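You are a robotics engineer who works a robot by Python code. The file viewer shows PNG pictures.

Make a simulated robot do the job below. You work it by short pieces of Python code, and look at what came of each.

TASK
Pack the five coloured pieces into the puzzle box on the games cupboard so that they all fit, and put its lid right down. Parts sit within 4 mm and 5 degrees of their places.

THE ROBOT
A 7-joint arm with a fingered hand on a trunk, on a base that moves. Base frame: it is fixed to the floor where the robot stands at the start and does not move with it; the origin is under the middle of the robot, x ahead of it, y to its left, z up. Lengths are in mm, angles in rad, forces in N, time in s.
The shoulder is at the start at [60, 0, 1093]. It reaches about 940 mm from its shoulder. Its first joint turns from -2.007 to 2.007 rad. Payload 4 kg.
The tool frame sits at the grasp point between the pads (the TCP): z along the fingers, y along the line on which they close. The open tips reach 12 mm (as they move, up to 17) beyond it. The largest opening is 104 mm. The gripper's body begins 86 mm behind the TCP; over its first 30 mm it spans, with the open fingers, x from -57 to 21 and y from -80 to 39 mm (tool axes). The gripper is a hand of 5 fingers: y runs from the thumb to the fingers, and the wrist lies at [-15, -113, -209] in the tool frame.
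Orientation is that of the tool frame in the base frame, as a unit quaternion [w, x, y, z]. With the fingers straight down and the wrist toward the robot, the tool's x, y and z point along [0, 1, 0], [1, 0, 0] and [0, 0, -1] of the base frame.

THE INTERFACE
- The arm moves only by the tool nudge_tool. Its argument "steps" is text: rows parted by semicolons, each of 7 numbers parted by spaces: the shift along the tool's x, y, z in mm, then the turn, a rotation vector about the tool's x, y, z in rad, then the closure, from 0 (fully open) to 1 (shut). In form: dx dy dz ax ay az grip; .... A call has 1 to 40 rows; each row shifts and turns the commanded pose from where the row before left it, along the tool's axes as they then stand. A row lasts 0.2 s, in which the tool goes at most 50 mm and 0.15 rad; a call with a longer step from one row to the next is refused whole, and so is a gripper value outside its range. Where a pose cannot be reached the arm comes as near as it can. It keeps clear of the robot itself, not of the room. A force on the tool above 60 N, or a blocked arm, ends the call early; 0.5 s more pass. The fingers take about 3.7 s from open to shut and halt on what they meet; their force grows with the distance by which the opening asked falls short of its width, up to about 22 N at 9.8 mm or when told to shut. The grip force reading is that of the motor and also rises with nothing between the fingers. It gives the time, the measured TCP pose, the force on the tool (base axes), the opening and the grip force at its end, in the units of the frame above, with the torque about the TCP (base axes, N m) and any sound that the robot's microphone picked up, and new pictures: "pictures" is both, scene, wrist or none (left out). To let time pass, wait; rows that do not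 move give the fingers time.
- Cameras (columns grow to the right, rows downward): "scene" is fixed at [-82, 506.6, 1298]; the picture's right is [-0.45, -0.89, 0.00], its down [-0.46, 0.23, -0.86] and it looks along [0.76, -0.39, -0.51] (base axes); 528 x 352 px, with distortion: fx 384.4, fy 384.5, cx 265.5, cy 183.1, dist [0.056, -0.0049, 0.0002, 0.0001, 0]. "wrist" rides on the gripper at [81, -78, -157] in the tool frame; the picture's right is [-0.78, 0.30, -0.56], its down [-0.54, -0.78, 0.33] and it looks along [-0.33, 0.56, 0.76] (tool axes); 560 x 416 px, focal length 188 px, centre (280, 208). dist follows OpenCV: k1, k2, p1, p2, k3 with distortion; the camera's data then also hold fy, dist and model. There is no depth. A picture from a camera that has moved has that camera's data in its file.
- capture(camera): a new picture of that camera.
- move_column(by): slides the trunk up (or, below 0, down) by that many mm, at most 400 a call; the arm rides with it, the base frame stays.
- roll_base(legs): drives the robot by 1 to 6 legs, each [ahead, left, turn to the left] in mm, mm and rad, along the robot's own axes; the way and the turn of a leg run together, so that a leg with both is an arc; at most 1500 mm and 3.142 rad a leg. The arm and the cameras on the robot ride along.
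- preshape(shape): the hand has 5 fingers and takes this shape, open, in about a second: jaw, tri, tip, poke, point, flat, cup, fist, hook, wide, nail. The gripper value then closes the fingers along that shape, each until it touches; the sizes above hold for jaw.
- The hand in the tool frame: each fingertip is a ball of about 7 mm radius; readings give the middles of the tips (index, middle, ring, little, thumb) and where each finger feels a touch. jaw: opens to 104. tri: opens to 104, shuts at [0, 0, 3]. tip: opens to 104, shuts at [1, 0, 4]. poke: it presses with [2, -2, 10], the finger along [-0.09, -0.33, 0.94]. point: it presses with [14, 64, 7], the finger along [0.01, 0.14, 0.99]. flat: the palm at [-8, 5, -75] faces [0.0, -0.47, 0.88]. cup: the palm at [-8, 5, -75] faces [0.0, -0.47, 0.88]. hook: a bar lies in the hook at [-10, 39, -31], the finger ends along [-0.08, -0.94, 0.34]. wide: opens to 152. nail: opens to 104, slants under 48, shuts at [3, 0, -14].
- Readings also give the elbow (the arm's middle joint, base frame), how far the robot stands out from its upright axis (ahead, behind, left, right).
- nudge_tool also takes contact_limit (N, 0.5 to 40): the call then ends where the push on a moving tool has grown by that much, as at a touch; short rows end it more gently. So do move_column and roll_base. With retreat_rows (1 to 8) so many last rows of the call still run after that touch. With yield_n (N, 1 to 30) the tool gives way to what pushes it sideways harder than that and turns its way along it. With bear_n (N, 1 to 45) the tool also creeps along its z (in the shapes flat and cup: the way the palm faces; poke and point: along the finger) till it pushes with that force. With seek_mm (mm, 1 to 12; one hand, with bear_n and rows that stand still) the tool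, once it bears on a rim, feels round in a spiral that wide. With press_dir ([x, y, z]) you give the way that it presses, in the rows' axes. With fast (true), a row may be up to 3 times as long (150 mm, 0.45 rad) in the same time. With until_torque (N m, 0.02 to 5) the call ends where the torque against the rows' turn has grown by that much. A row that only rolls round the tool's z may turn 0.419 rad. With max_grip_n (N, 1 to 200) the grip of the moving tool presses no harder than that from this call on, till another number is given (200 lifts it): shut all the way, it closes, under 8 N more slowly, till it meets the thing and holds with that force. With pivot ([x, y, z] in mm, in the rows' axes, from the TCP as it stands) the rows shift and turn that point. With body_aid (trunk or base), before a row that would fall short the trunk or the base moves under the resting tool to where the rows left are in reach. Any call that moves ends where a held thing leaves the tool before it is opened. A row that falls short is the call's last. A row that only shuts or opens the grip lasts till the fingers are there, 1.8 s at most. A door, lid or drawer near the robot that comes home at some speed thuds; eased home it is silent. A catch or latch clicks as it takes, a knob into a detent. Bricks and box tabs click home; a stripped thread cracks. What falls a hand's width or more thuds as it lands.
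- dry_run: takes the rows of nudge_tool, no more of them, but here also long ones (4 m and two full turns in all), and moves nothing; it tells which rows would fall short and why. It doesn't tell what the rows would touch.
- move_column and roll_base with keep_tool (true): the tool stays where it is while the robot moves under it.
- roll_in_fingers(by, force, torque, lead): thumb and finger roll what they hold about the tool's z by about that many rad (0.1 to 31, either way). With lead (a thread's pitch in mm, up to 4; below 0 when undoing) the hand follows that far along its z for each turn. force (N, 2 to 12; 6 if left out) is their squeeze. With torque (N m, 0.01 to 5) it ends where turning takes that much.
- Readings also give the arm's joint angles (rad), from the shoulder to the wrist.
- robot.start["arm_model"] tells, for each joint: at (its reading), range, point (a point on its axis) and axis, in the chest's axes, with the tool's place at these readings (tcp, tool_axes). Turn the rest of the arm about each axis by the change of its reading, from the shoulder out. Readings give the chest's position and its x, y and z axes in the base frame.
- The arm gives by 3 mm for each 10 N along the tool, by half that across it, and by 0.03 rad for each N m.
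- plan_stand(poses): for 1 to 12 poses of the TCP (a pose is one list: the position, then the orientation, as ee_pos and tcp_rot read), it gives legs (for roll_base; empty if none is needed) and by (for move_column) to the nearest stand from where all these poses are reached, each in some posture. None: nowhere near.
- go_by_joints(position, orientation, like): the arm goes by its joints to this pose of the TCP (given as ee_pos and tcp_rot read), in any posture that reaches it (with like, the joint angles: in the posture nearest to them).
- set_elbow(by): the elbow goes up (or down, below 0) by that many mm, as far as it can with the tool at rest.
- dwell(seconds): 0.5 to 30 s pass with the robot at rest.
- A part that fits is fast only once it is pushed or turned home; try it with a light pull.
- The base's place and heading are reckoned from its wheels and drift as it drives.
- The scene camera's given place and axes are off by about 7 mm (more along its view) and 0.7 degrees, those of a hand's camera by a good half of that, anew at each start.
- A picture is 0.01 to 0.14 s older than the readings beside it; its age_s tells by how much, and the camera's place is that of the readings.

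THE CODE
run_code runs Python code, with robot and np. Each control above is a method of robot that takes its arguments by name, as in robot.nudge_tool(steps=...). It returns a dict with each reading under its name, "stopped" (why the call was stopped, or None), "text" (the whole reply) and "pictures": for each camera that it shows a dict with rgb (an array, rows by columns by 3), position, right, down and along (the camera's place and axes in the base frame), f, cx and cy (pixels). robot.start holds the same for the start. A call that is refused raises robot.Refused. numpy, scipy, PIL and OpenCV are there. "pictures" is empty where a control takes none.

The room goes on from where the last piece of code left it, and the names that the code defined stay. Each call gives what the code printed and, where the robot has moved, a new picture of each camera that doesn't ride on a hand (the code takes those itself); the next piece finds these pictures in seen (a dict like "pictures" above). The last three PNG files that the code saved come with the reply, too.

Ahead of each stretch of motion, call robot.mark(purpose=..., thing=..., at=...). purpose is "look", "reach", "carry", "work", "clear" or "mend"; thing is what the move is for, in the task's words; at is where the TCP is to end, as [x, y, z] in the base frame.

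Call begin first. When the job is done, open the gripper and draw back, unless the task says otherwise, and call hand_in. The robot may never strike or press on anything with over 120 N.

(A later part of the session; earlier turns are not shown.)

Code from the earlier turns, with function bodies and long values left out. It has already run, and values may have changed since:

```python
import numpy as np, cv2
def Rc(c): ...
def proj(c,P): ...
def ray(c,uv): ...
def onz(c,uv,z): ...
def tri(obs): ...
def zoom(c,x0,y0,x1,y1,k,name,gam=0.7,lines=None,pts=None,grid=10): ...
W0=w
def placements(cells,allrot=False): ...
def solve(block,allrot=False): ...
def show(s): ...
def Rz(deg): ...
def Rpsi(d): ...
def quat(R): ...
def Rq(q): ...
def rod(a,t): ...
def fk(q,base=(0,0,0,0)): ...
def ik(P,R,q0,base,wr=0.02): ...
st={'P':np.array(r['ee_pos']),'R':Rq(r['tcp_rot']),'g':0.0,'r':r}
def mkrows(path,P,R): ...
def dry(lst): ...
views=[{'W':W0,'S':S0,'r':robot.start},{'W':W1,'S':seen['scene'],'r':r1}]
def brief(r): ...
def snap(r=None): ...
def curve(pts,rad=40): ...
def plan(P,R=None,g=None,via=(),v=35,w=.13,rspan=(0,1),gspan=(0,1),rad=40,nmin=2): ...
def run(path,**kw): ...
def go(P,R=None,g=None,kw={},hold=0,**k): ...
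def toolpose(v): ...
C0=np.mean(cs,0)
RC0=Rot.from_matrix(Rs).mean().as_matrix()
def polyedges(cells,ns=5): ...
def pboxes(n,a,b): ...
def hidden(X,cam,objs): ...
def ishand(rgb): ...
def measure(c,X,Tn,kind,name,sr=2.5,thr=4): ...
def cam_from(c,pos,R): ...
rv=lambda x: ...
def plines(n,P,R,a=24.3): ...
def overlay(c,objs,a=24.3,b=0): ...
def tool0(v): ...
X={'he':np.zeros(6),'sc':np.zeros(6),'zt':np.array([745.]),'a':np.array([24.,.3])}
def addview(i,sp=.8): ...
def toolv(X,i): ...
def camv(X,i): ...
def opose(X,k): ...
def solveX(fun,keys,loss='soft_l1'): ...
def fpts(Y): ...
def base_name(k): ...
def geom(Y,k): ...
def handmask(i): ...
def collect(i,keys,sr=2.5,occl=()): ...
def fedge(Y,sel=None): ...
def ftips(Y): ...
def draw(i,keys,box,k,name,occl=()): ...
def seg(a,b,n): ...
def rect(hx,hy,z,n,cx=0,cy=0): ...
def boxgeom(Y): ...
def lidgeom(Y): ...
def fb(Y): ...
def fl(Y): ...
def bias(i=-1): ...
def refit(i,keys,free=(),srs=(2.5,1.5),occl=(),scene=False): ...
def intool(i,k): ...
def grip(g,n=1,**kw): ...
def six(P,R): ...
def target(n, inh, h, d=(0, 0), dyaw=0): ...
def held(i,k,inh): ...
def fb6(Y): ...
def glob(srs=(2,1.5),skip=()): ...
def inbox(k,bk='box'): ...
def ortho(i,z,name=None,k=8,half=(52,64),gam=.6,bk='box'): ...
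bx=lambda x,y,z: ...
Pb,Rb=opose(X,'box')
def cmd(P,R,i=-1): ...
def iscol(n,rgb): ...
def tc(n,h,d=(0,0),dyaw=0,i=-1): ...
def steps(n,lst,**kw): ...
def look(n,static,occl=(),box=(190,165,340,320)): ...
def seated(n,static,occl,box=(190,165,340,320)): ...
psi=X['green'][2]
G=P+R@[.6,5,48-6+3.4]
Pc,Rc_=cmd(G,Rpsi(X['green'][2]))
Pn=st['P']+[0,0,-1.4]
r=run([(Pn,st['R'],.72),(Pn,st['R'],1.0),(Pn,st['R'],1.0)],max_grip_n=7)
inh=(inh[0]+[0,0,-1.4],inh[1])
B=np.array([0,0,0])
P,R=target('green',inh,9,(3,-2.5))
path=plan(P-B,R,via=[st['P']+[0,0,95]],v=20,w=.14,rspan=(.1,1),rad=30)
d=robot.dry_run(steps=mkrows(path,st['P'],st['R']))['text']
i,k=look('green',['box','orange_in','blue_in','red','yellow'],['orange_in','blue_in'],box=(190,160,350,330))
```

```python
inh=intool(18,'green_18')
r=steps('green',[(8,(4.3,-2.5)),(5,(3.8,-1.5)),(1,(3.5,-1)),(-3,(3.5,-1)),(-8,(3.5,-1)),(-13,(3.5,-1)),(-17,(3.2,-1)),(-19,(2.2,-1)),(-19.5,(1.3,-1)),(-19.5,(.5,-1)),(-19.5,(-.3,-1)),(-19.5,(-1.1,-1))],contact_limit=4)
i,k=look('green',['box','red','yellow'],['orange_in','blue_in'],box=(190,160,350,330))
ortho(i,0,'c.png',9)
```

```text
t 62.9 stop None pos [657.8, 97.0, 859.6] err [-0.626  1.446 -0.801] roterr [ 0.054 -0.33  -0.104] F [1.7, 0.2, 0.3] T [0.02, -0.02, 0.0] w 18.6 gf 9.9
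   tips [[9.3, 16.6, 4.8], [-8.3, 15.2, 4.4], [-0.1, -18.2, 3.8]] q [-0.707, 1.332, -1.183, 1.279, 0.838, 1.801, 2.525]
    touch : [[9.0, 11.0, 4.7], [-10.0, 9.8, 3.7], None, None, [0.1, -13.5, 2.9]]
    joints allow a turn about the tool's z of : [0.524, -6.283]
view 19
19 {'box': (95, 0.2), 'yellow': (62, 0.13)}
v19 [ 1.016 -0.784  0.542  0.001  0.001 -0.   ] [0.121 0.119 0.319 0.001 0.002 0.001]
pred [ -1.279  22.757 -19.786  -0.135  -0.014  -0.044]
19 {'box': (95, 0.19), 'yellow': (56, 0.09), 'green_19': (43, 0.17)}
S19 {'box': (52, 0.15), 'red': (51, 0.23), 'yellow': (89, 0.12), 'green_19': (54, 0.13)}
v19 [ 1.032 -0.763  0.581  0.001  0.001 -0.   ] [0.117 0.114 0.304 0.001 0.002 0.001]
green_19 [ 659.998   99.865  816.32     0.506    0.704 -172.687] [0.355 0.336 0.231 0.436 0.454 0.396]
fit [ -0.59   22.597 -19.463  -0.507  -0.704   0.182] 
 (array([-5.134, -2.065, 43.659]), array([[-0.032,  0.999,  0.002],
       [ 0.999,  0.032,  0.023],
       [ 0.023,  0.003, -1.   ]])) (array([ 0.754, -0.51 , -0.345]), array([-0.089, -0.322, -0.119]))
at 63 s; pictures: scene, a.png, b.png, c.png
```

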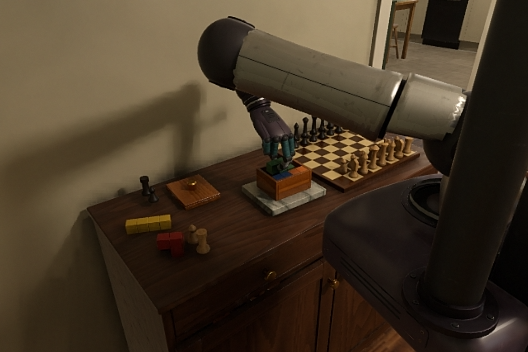

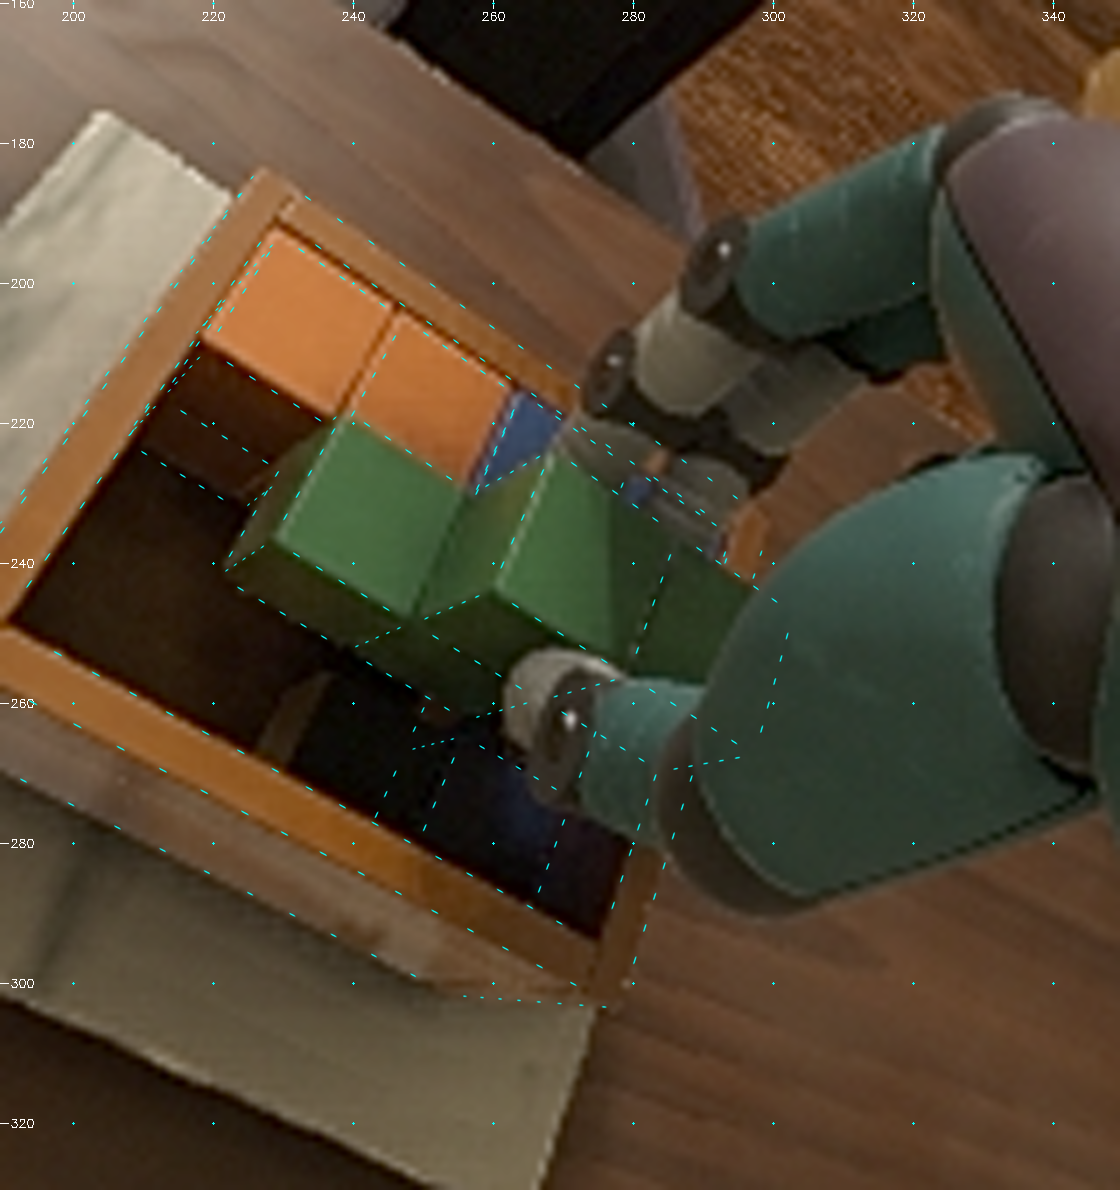

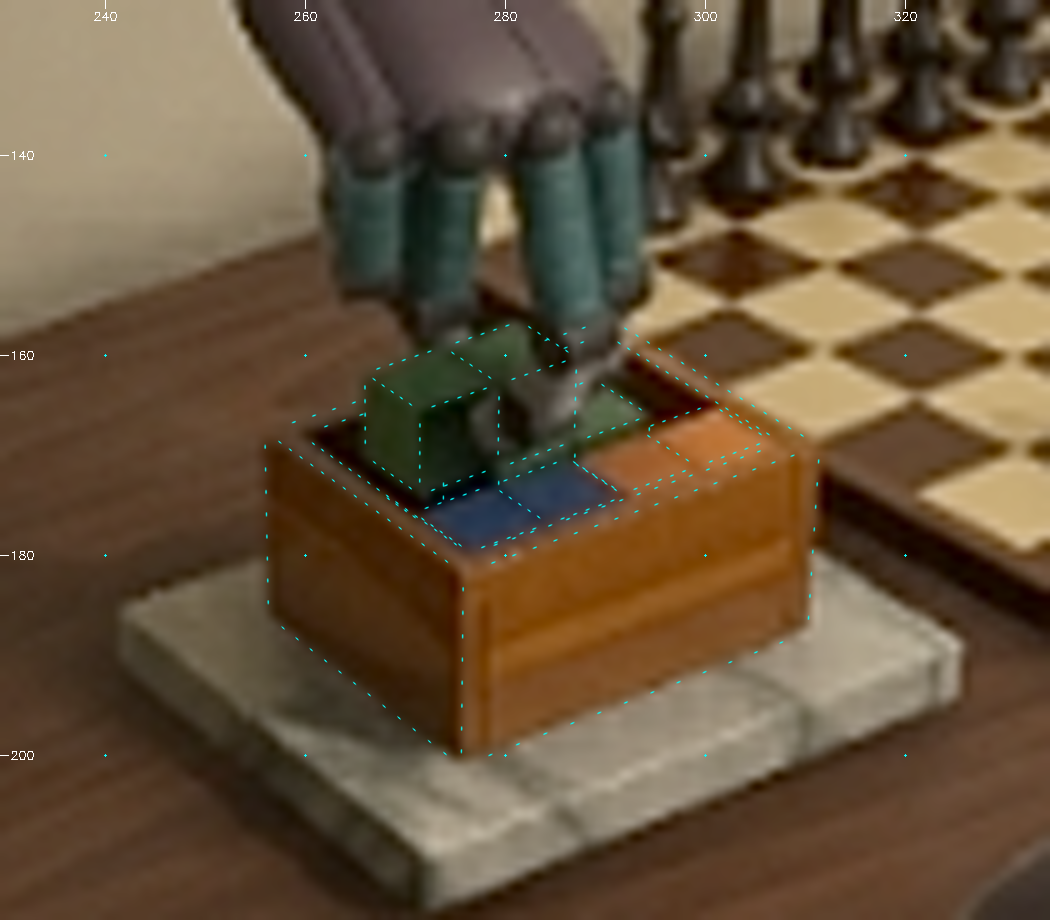

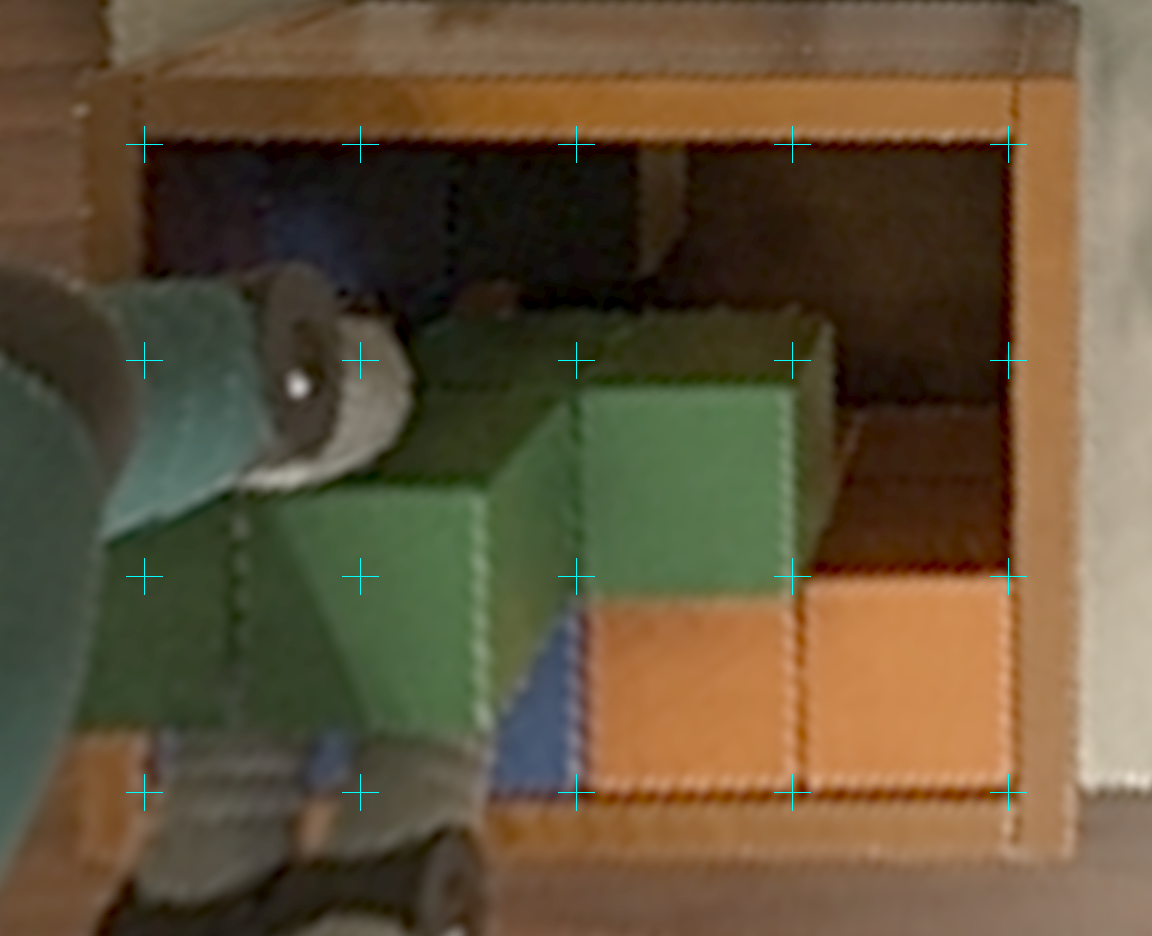

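```python
r=steps('green',[(-20,(-.8,-.7)),(-21,(-.45,-.3))]+[(h,(-.45,-.2)) for h in (-22,-23,-24,-25,-26)]+[(-27.3,(-.45,0)),(-28.6,(-.45,.3)),(-29.7,(-.45,.5)),(-30.5,(-.45,.6))],contact_limit=4)
i,k=look('green',['box','red','yellow'],['orange_in','blue_in'],box=(190,160,350,330))
```

```text
t 65.3 stop None pos [658.4, 97.4, 851.3] err [-0.631  0.038  1.663] roterr [-0.082 -0.348 -0.144] F [3.0, -0.8, 1.1] T [0.0, -0.04, 0.0] w 18.6 gf 9.8
   tips [[9.3, 16.6, 4.8], [-8.3, 15.2, 4.4], [-0.1, -18.2, 3.8]] q [-0.707, 1.346, -1.169, 1.276, 0.848, 1.787, 2.534]
    touch : [[9.1, 11.2, 4.2], [-7.7, 10.4, 3.9], None, None, [0.1, -13.1, 2.6]]
    joints allow a turn about the tool's z of : [0.524, -6.283]
view 20
20 {'box': (96, 0.21), 'yellow': (46, 0.16)}
v20 [ 0.517  0.189 -0.129  0.001  0.001  0.001] [0.112 0.11  0.307 0.001 0.002 0.001]
pred [ -1.374  24.854 -29.376  -0.137   0.016  -0.071]
20 {'box': (96, 0.21), 'yellow': (46, 0.16), 'green_20': (30, 0.11)}
S20 {'box': (56, 0.18), 'red': (50, 0.26), 'yellow': (88, 0.12), 'green_20': (25, 0.26)}
v20 [ 0.498  0.175 -0.18   0.001  0.001  0.001] [0.111 0.108 0.3   0.001 0.002 0.001]
green_20 [ 659.323  101.468  806.378    0.926    0.205 -173.303] [0.517 0.459 0.36  0.597 0.597 0.454]
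fit [ -1.061  24.271 -29.404  -0.927  -0.205  -0.433] 
 (array([-4.74 , -1.701, 43.932]), array([[-0.042,  0.999, -0.005],
       [ 0.999,  0.042,  0.014],
       [ 0.014, -0.005, -1.   ]])) (array([-0.22 , -0.281,  0.74 ]), array([-0.205, -0.326, -0.197]))
at 65 s; pictures: scene, a.png, b.png
```

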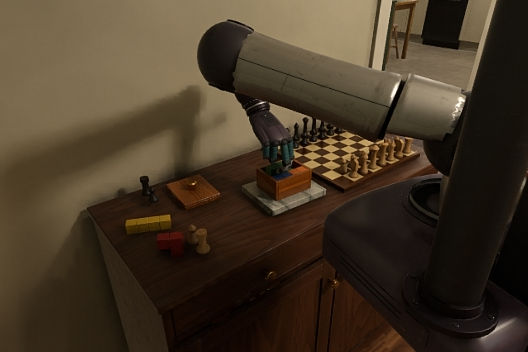

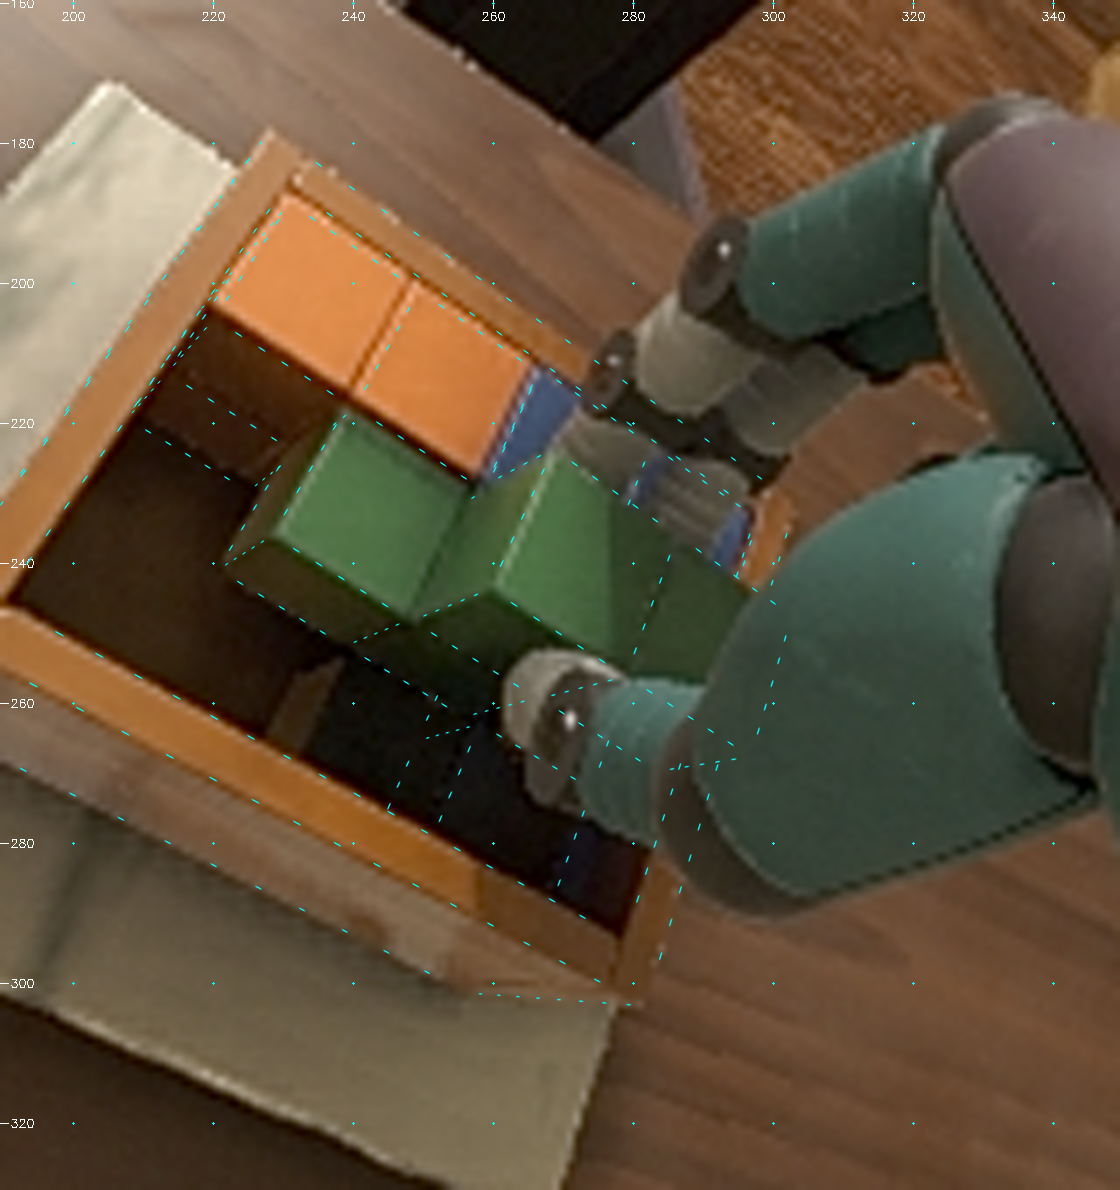

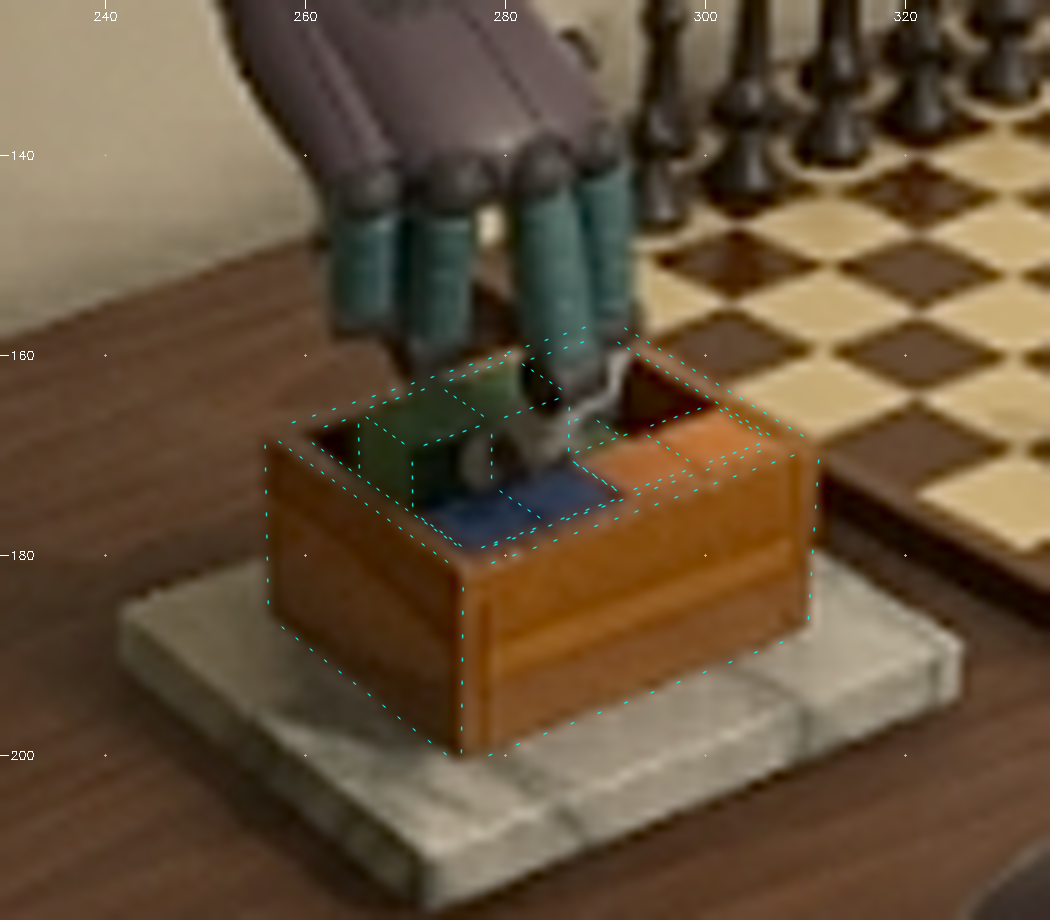

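```python
robot.mark(purpose='clear',thing='green piece',at=(st['P']+[0,0,20]).round(1).tolist())
Pn=st['P']+Rb@[.6,-.1,-1.5]
run([(Pn,st['R'],g) for g in (1,.8,.76,.72)])
X['orange_in']=six(bx(-24.2,-24.3,-47.5),Rb@Rz(-90))
seated('green',['box','yellow'],['orange_in','blue_in'],box=(180,160,340,320))
ortho(21,0,'c.png',9)
```

```text
t 66.6 stop None pos [657.8, 98.4, 848.6] err [-1.839  1.063  0.463] roterr [-0.17  -0.274 -0.144] F [-0.4, 0.6, -0.2] T [-0.02, -0.04, 0.0] w 27.7 gf 0.1
   tips [[8.4, 19.9, 4.4], [-8.5, 21.1, 4.1], [0.6, -22.9, 3.6]] q [-0.703, 1.351, -1.166, 1.272, 0.85, 1.787, 2.538]
    mean force : [0.12, -0.64, 0.33]
    joints allow a turn about the tool's z of : [0.524, -6.283]
view 21
21 {'box': (97, 0.14), 'yellow': (41, 0.14), 'green_in': (37, 0.12)}
S21 {'box': (51, 0.15), 'yellow': (92, 0.13), 'green_in': (10, 0.16)}
v21 [ 0.662 -0.528 -0.274 -0.001  0.001  0.001] [0.104 0.104 0.28  0.001 0.002 0.001]
green_in [ 659.623  101.531  786.492   -0.144    0.083 -172.921] [0.55  0.577 0.404 0.647 0.673 0.49 ]
[ -0.756  24.296 -49.29    0.143  -0.083  -0.052]
at 67 s; pictures: scene, a.png, b.png, c.png
```

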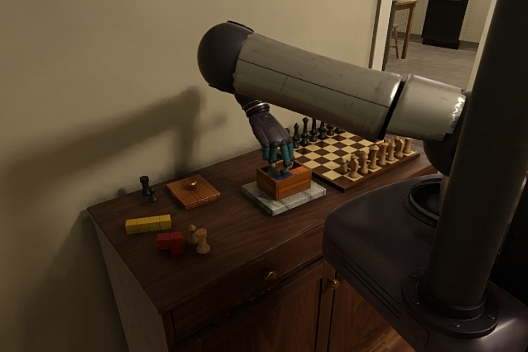

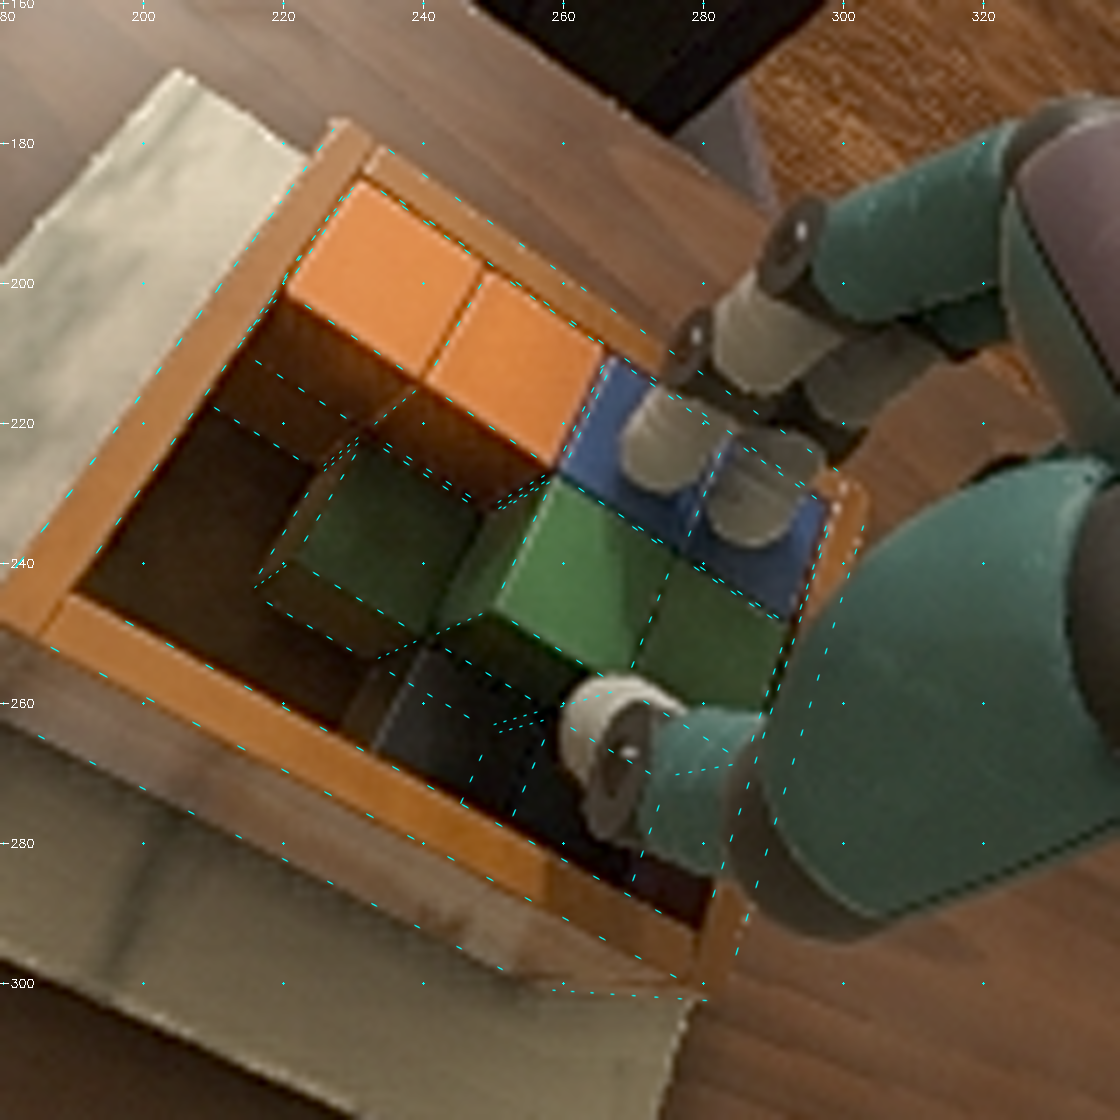

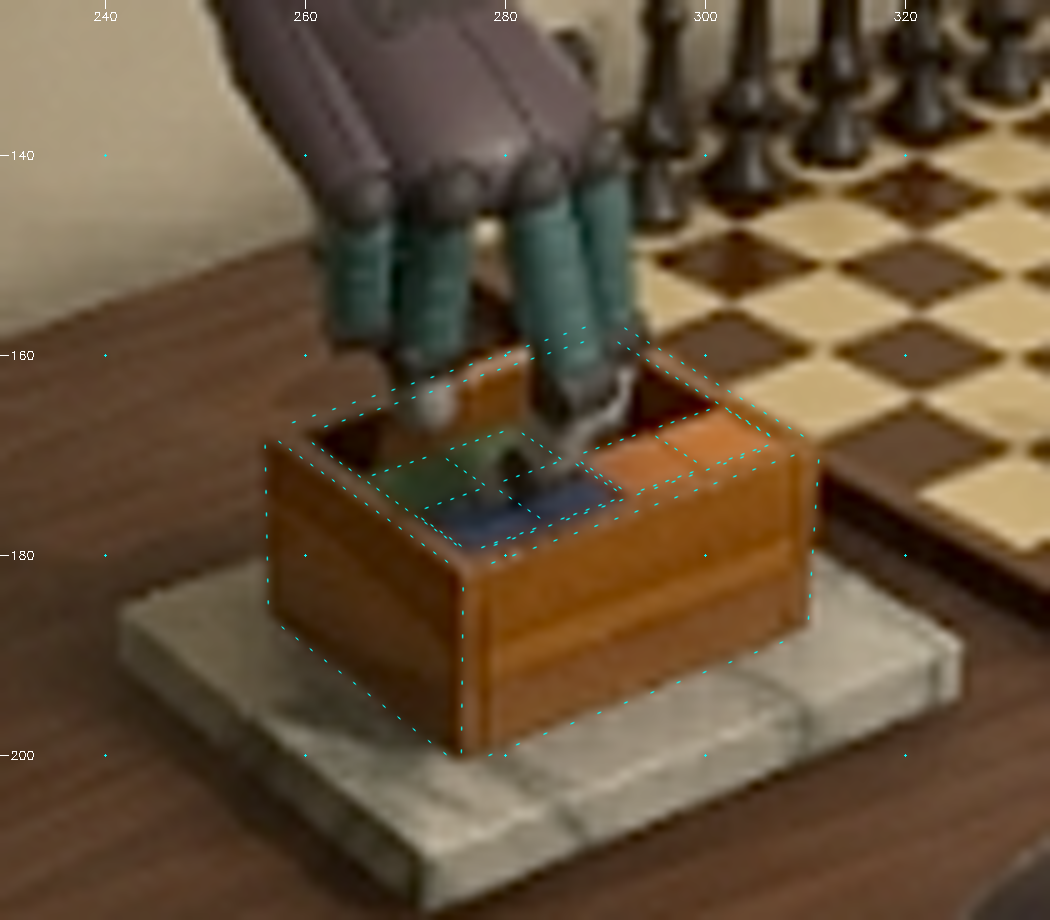

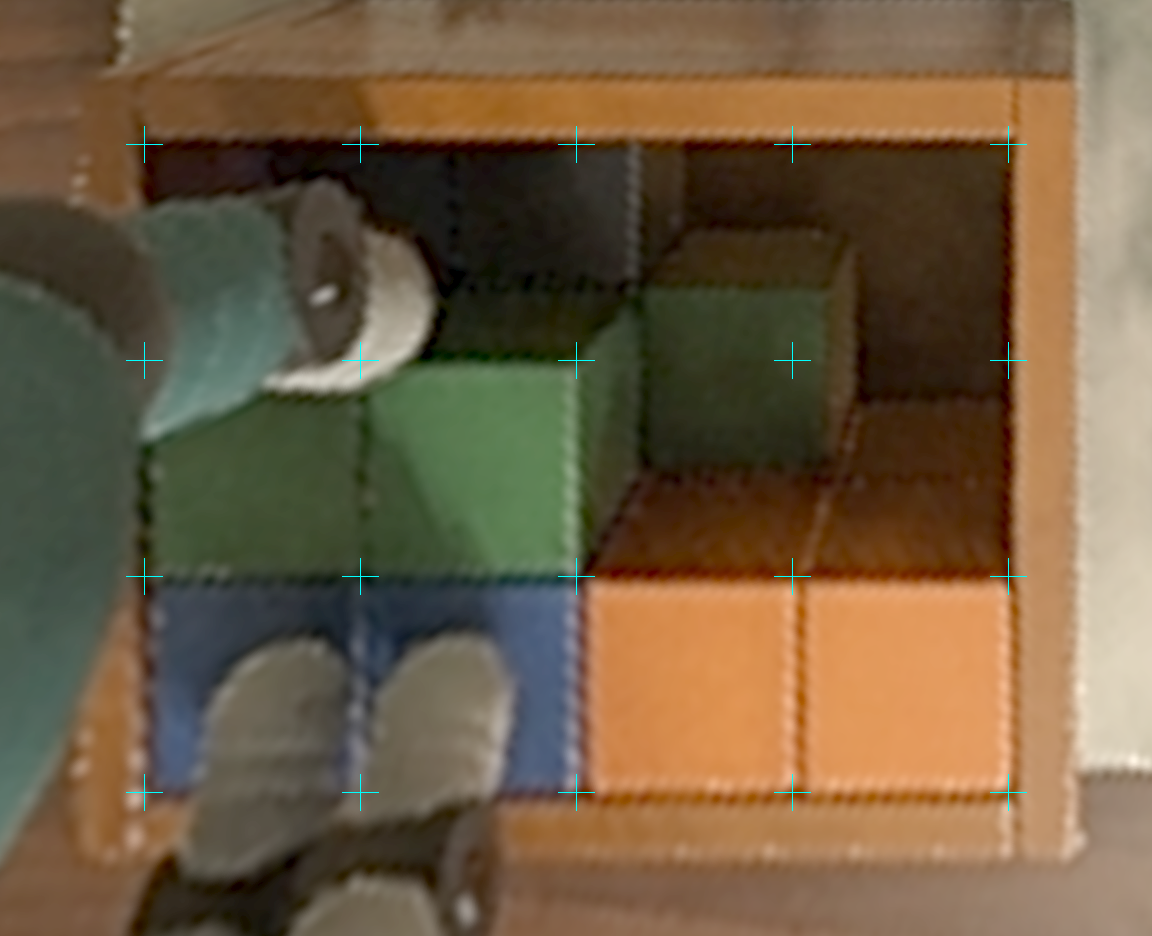

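```python
ct=cam_from(W0,C0+X['he'][:3],rv(X['he'][3:])@RC0)
for uv in [(322,223),(317,227)]:
    d=ray(ct,uv)
    print([ (ct['position']+d*(x-ct['position'][0])/d[0]).round() for x in (-15,-20,-25)])
P,R=toolv(X,16)
zoom(camv(X,'S16'),225,105,290,185,12,'a.png',gam=.5,pts=[P+R@np.array(p) for p in [(-25,30,-20),(-25,30,-30),(-25,30,-40),(-24.7,-6.6,-50.2),(-37.8,-8.6,-56)]])
P,R=toolv(X,21)
zoom(camv(X,'S21'),245,110,310,190,12,'b.png',gam=.5,pts=[P+R@np.array(p) for p in [(-25,30,-20),(-25,30,-30),(-25,30,-40),(-45,25,-30),(-45,25,-40),(-24.7,-6.6,-50.2),(-37.8,-8.6,-56)]])
```

```text
[array([-15.,  20., -44.]), array([-20.,  25., -38.]), array([-25.,  30., -32.])]
[array([-15.,  17., -38.]), array([-20.,  22., -31.]), array([-25.,  27., -25.])]
at 67 s; pictures: a.png, b.png
```

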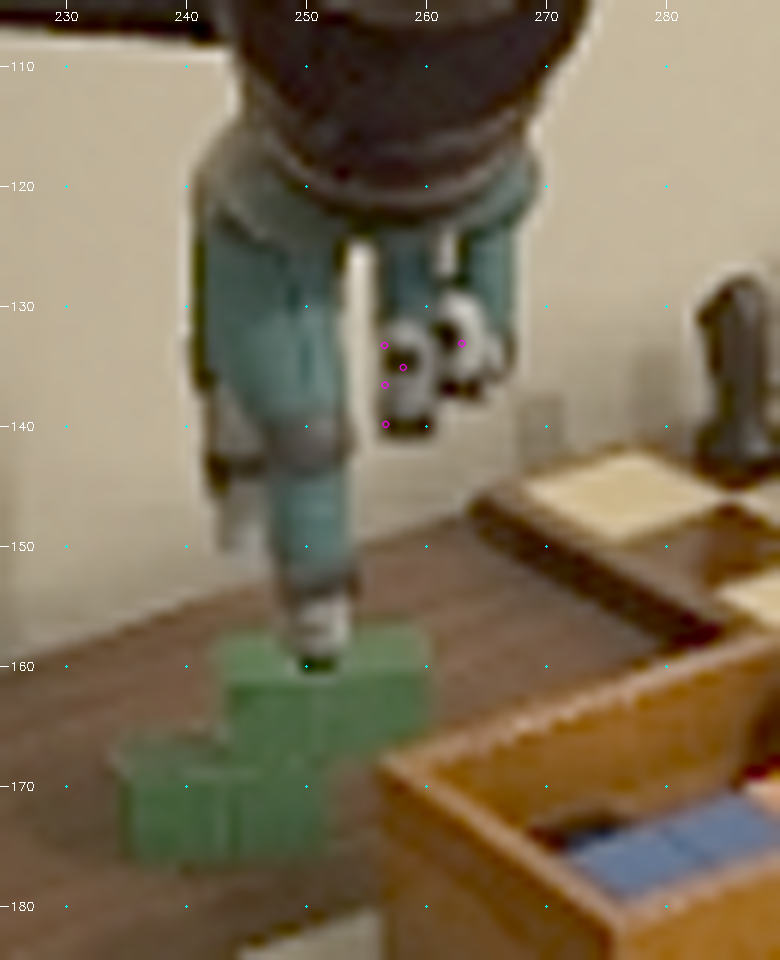

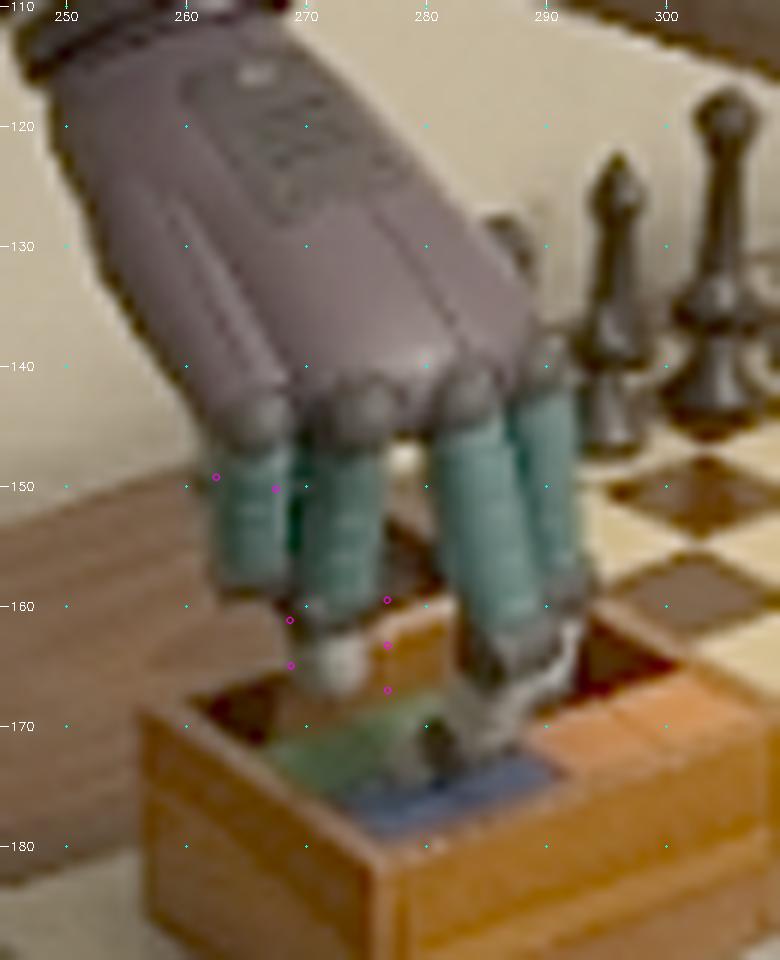

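```python
X['green_in']=six(bx(-.6,24.3,-48.3),Rb@Rz(180))
P,R=opose(X,'red'); G=P+R@[.6,-3.5,48-6.3+3.4]; psi=X['red'][2]; B=np.array([-.5,0,.3])
robot.mark(purpose='reach',thing='red piece',at=G.round(1).tolist())
path=plan(G-B+[0,0,24],psi,.64,via=[st['P']+[0,0,24],G-B+[0,0,70]],v=32,w=.145,rspan=(.03,.93),gspan=(.05,.8),rad=30)
d=robot.dry_run(steps=mkrows(path,st['P'],st['R']))['text'];print(d); assert d.startswith('every row')
run(path)
v=snap(); i=len(views)-1; refit(i,['red','yellow','lid'],srs=(4,2.5,1.5)); refit(i,['red','yellow','lid'],free=['red'],srs=(1.5,)); print(bias(i),intool(i,'red'))
draw(i,['red','yellow','lid'],(150,100,400,350),5,'a.png')
```

```text
every row is in reach
fingertips at the last pose, as now bent (base frame): [[587.0, 399.0, 826.0], [582.0, 383.0, 825.0], [553.0, 375.0, 895.0], [547.0, 364.0, 899.0], [543.0, 405.0, 826.0]]
t 71.6 stop None pos [564.7, 398.0, 829.0] err [-0.58   0.948 -0.718] roterr [-0.241 -0.452 -0.168] F [-0.6, -0.5, 0.1] T [-0.02, 0.01, 0.02] w 36.0 gf 0.0
   tips [[8.5, 24.5, 4.2], [-8.1, 24.6, 3.2], [0.3, -26.7, 3.2]] q [-1.677, 1.1, -0.955, 1.801, 0.37, 0.435, 1.15]
    joints allow a turn about the tool's z of : [2.443, -1.571]
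view 22
22 {'red': (104, 0.14), 'yellow': (103, 0.06), 'lid': (67, 0.1)}
v22 [ 0.515 -0.207  0.023  0.     0.001  0.002] [0.12  0.169 0.303 0.001 0.001 0.001]
22 {'red': (105, 0.13), 'yellow': (103, 0.07), 'lid': (67, 0.11)}
v22 [ 0.739 -0.269 -0.136 -0.     0.001  0.002] [0.261 0.22  0.371 0.001 0.001 0.001]
red [565.573 400.552 -19.255] [0.21  0.244 0.32 ]
(array([-0.386,  0.572, -1.065]), array([-0.069, -0.338,  0.017])) (array([ 2.935, -0.725, 67.735]), array([[-0.001,  1.   ,  0.001],
       [ 1.   ,  0.001,  0.006],
       [ 0.006,  0.001, -1.   ]]))
at 72 s; pictures: scene, a.png
```

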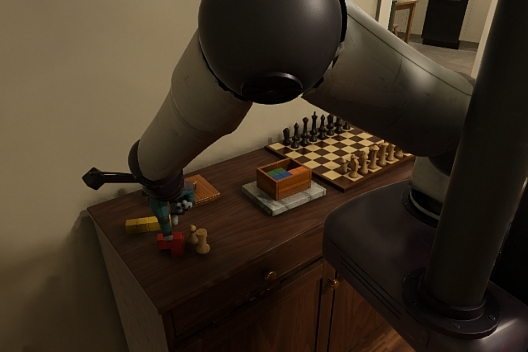

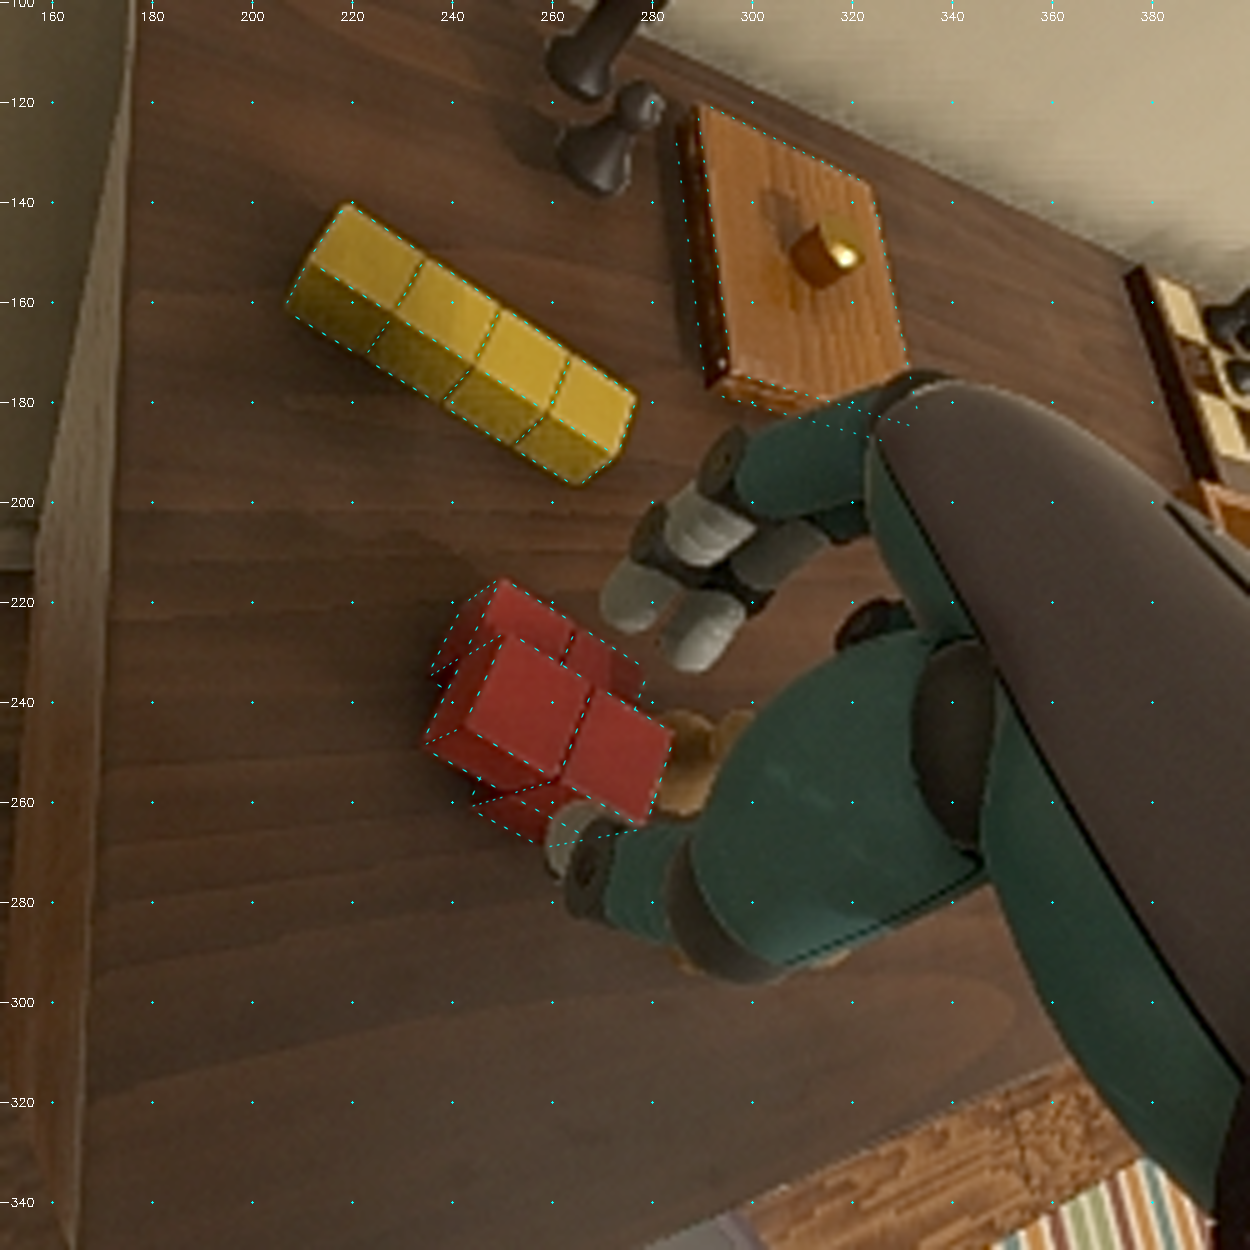

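```python
P,R=opose(X,'red'); G=P+R@[1.0,-3.5,48-6.5+3.4]
Pc,Rc_=cmd(G,Rpsi(X['red'][2]))
go(Pc,Rc_,.67,v=7)
v=snap(); refit(23,['red','yellow','lid'],srs=(3,2,1.5)); print(bias(23),intool(23,'red'))
inh=intool(23,'red')
assert abs(inh[0][1]+1)<1.3 and 42.5<inh[0][2]<46
r=grip(1.0,2,max_grip_n=7)
```

```text
t 73.0 stop None pos [567.1, 397.5, 805.9] err [ 1.351  1.154 -0.982] roterr [ 0.117 -0.205 -0.266] F [0.1, 1.2, 0.8] T [-0.02, 0.03, 0.0] w 34.4 gf 0.2
   tips [[8.5, 23.6, 3.8], [-7.7, 23.6, 3.7], [0.3, -25.0, 3.1]] q [-1.644, 1.138, -0.913, 1.787, 0.389, 0.4, 1.155]
    joints allow a turn about the tool's z of : [2.443, -1.396]
view 23
23 {'red': (89, 0.17), 'yellow': (107, 0.08), 'lid': (74, 0.14)}
v23 [-0.407 -0.654 -0.069  0.     0.     0.002] [0.116 0.151 0.279 0.001 0.001 0.001]
(array([ 0.093,  0.061, -0.608]), array([ 0.098, -0.073,  0.003])) (array([ 3.768, -1.379, 45.37 ]), array([[ 0.   ,  1.   ,  0.001],
       [ 1.   , -0.   , -0.005],
       [-0.005,  0.001, -1.   ]]))
t 74.6 stop None pos [567.1, 397.4, 805.7] err [ 1.351  1.054 -1.182] roterr [ 0.117 -0.205 -0.266] F [0.1, -0.1, 0.2] T [0.01, 0.0, -0.01] w 20.1 gf 7.1
   tips [[9.2, 15.8, 3.7], [-8.5, 15.3, 4.7], [0.2, -19.4, 3.1]] q [-1.644, 1.138, -0.913, 1.787, 0.389, 0.4, 1.155]
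    mean force : [-0.04, 0.14, 0.06]
    touch : [[8.8, 10.7, 3.7], [-8.9, 10.6, 3.8], None, None, [0.7, -13.7, 2.5]]
    joints allow a turn about the tool's z of : [2.443, -1.396]
at 75 s; pictures: scene
```

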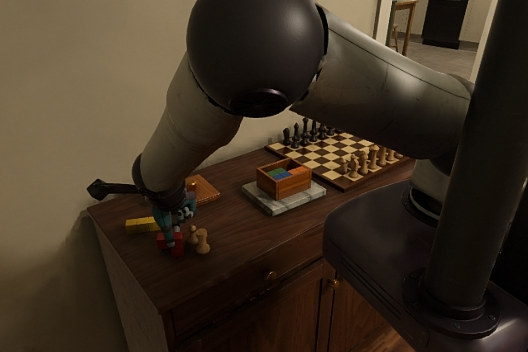

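```python
B=np.array([-1,-.5,-.2])
P,R=target('red',inh,8,(0,0)); print(P)
robot.mark(purpose='carry',thing='red piece',at=target('red',inh,-32)[0].round(1).tolist())
path=plan(P-B,rv(np.radians([0,.3,0]))@R,via=[st['P']+[0,0,104],P-B+[0,0,14]],v=32,w=.12,rspan=(.2,.9),rad=34)
d=robot.dry_run(steps=mkrows(path,st['P'],st['R']))['text'];print(d)
assert d.startswith('every row')
run(path,max_grip_n=10)
INS=['orange_in','blue_in','green_in']
i,k=look('red',['box','lid'],INS,box=(180,165,340,320))
```

```text
[668.45   50.107 889.138]
every row is in reach
fingertips at the last pose, as now bent (base frame): [[683.0, 62.0, 885.0], [685.0, 44.0, 885.0], [665.0, 26.0, 951.0], [665.0, 14.0, 956.0], [650.0, 49.0, 886.0]]
t 78.4 stop None pos [667.8, 49.4, 889.0] err [-1.65  -1.207 -0.338] roterr [ 0.27  -0.268 -0.061] F [0.3, 0.4, -0.1] T [0.02, -0.01, 0.01] w 19.0 gf 10.9
   tips [[9.2, 15.2, 3.5], [-8.5, 15.3, 4.7], [0.2, -17.8, 3.0]] q [0.351, 0.51, 0.264, 2.101, -0.487, -0.101, 0.222]
    touch : [[9.2, 11.0, 4.2], [-8.7, 10.1, 4.7], None, None, [0.2, -12.8, 2.4]]
    joints allow a turn about the tool's z of : [3.665, -3.491]
view 24
24 {'box': (115, 0.22), 'lid': (88, 0.1)}
v24 [-0.67   0.221  0.461  0.    -0.001  0.001] [0.134 0.116 0.387 0.001 0.001 0.001]
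pred [ -1.419 -24.243   8.66    0.312  -0.153  -0.024]
24 {'box': (113, 0.21), 'lid': (88, 0.1), 'red_24': (73, 0.18)}
S24 {'box': (52, 0.15), 'lid': (79, 0.15), 'red_24': (94, 0.18)}
v24 [-0.65   0.256  0.505 -0.    -0.001  0.001] [0.131 0.111 0.346 0.001 0.001 0.001]
red_24 [664.689  53.756 844.51    1.731   1.198   7.031] [0.274 0.225 0.306 0.309 0.332 0.321]
fit [ -1.659 -23.737   8.729   1.73    1.198  -0.099] 
 (array([ 4.252, -1.639, 45.348]), array([[-0.001,  1.   , -0.024],
       [ 1.   ,  0.002,  0.018],
       [ 0.018, -0.024, -1.   ]])) (array([-2.45 , -1.143,  0.487]), array([ 0.314, -0.409, -0.023]))
at 78 s; pictures: scene, a.png, b.png
```

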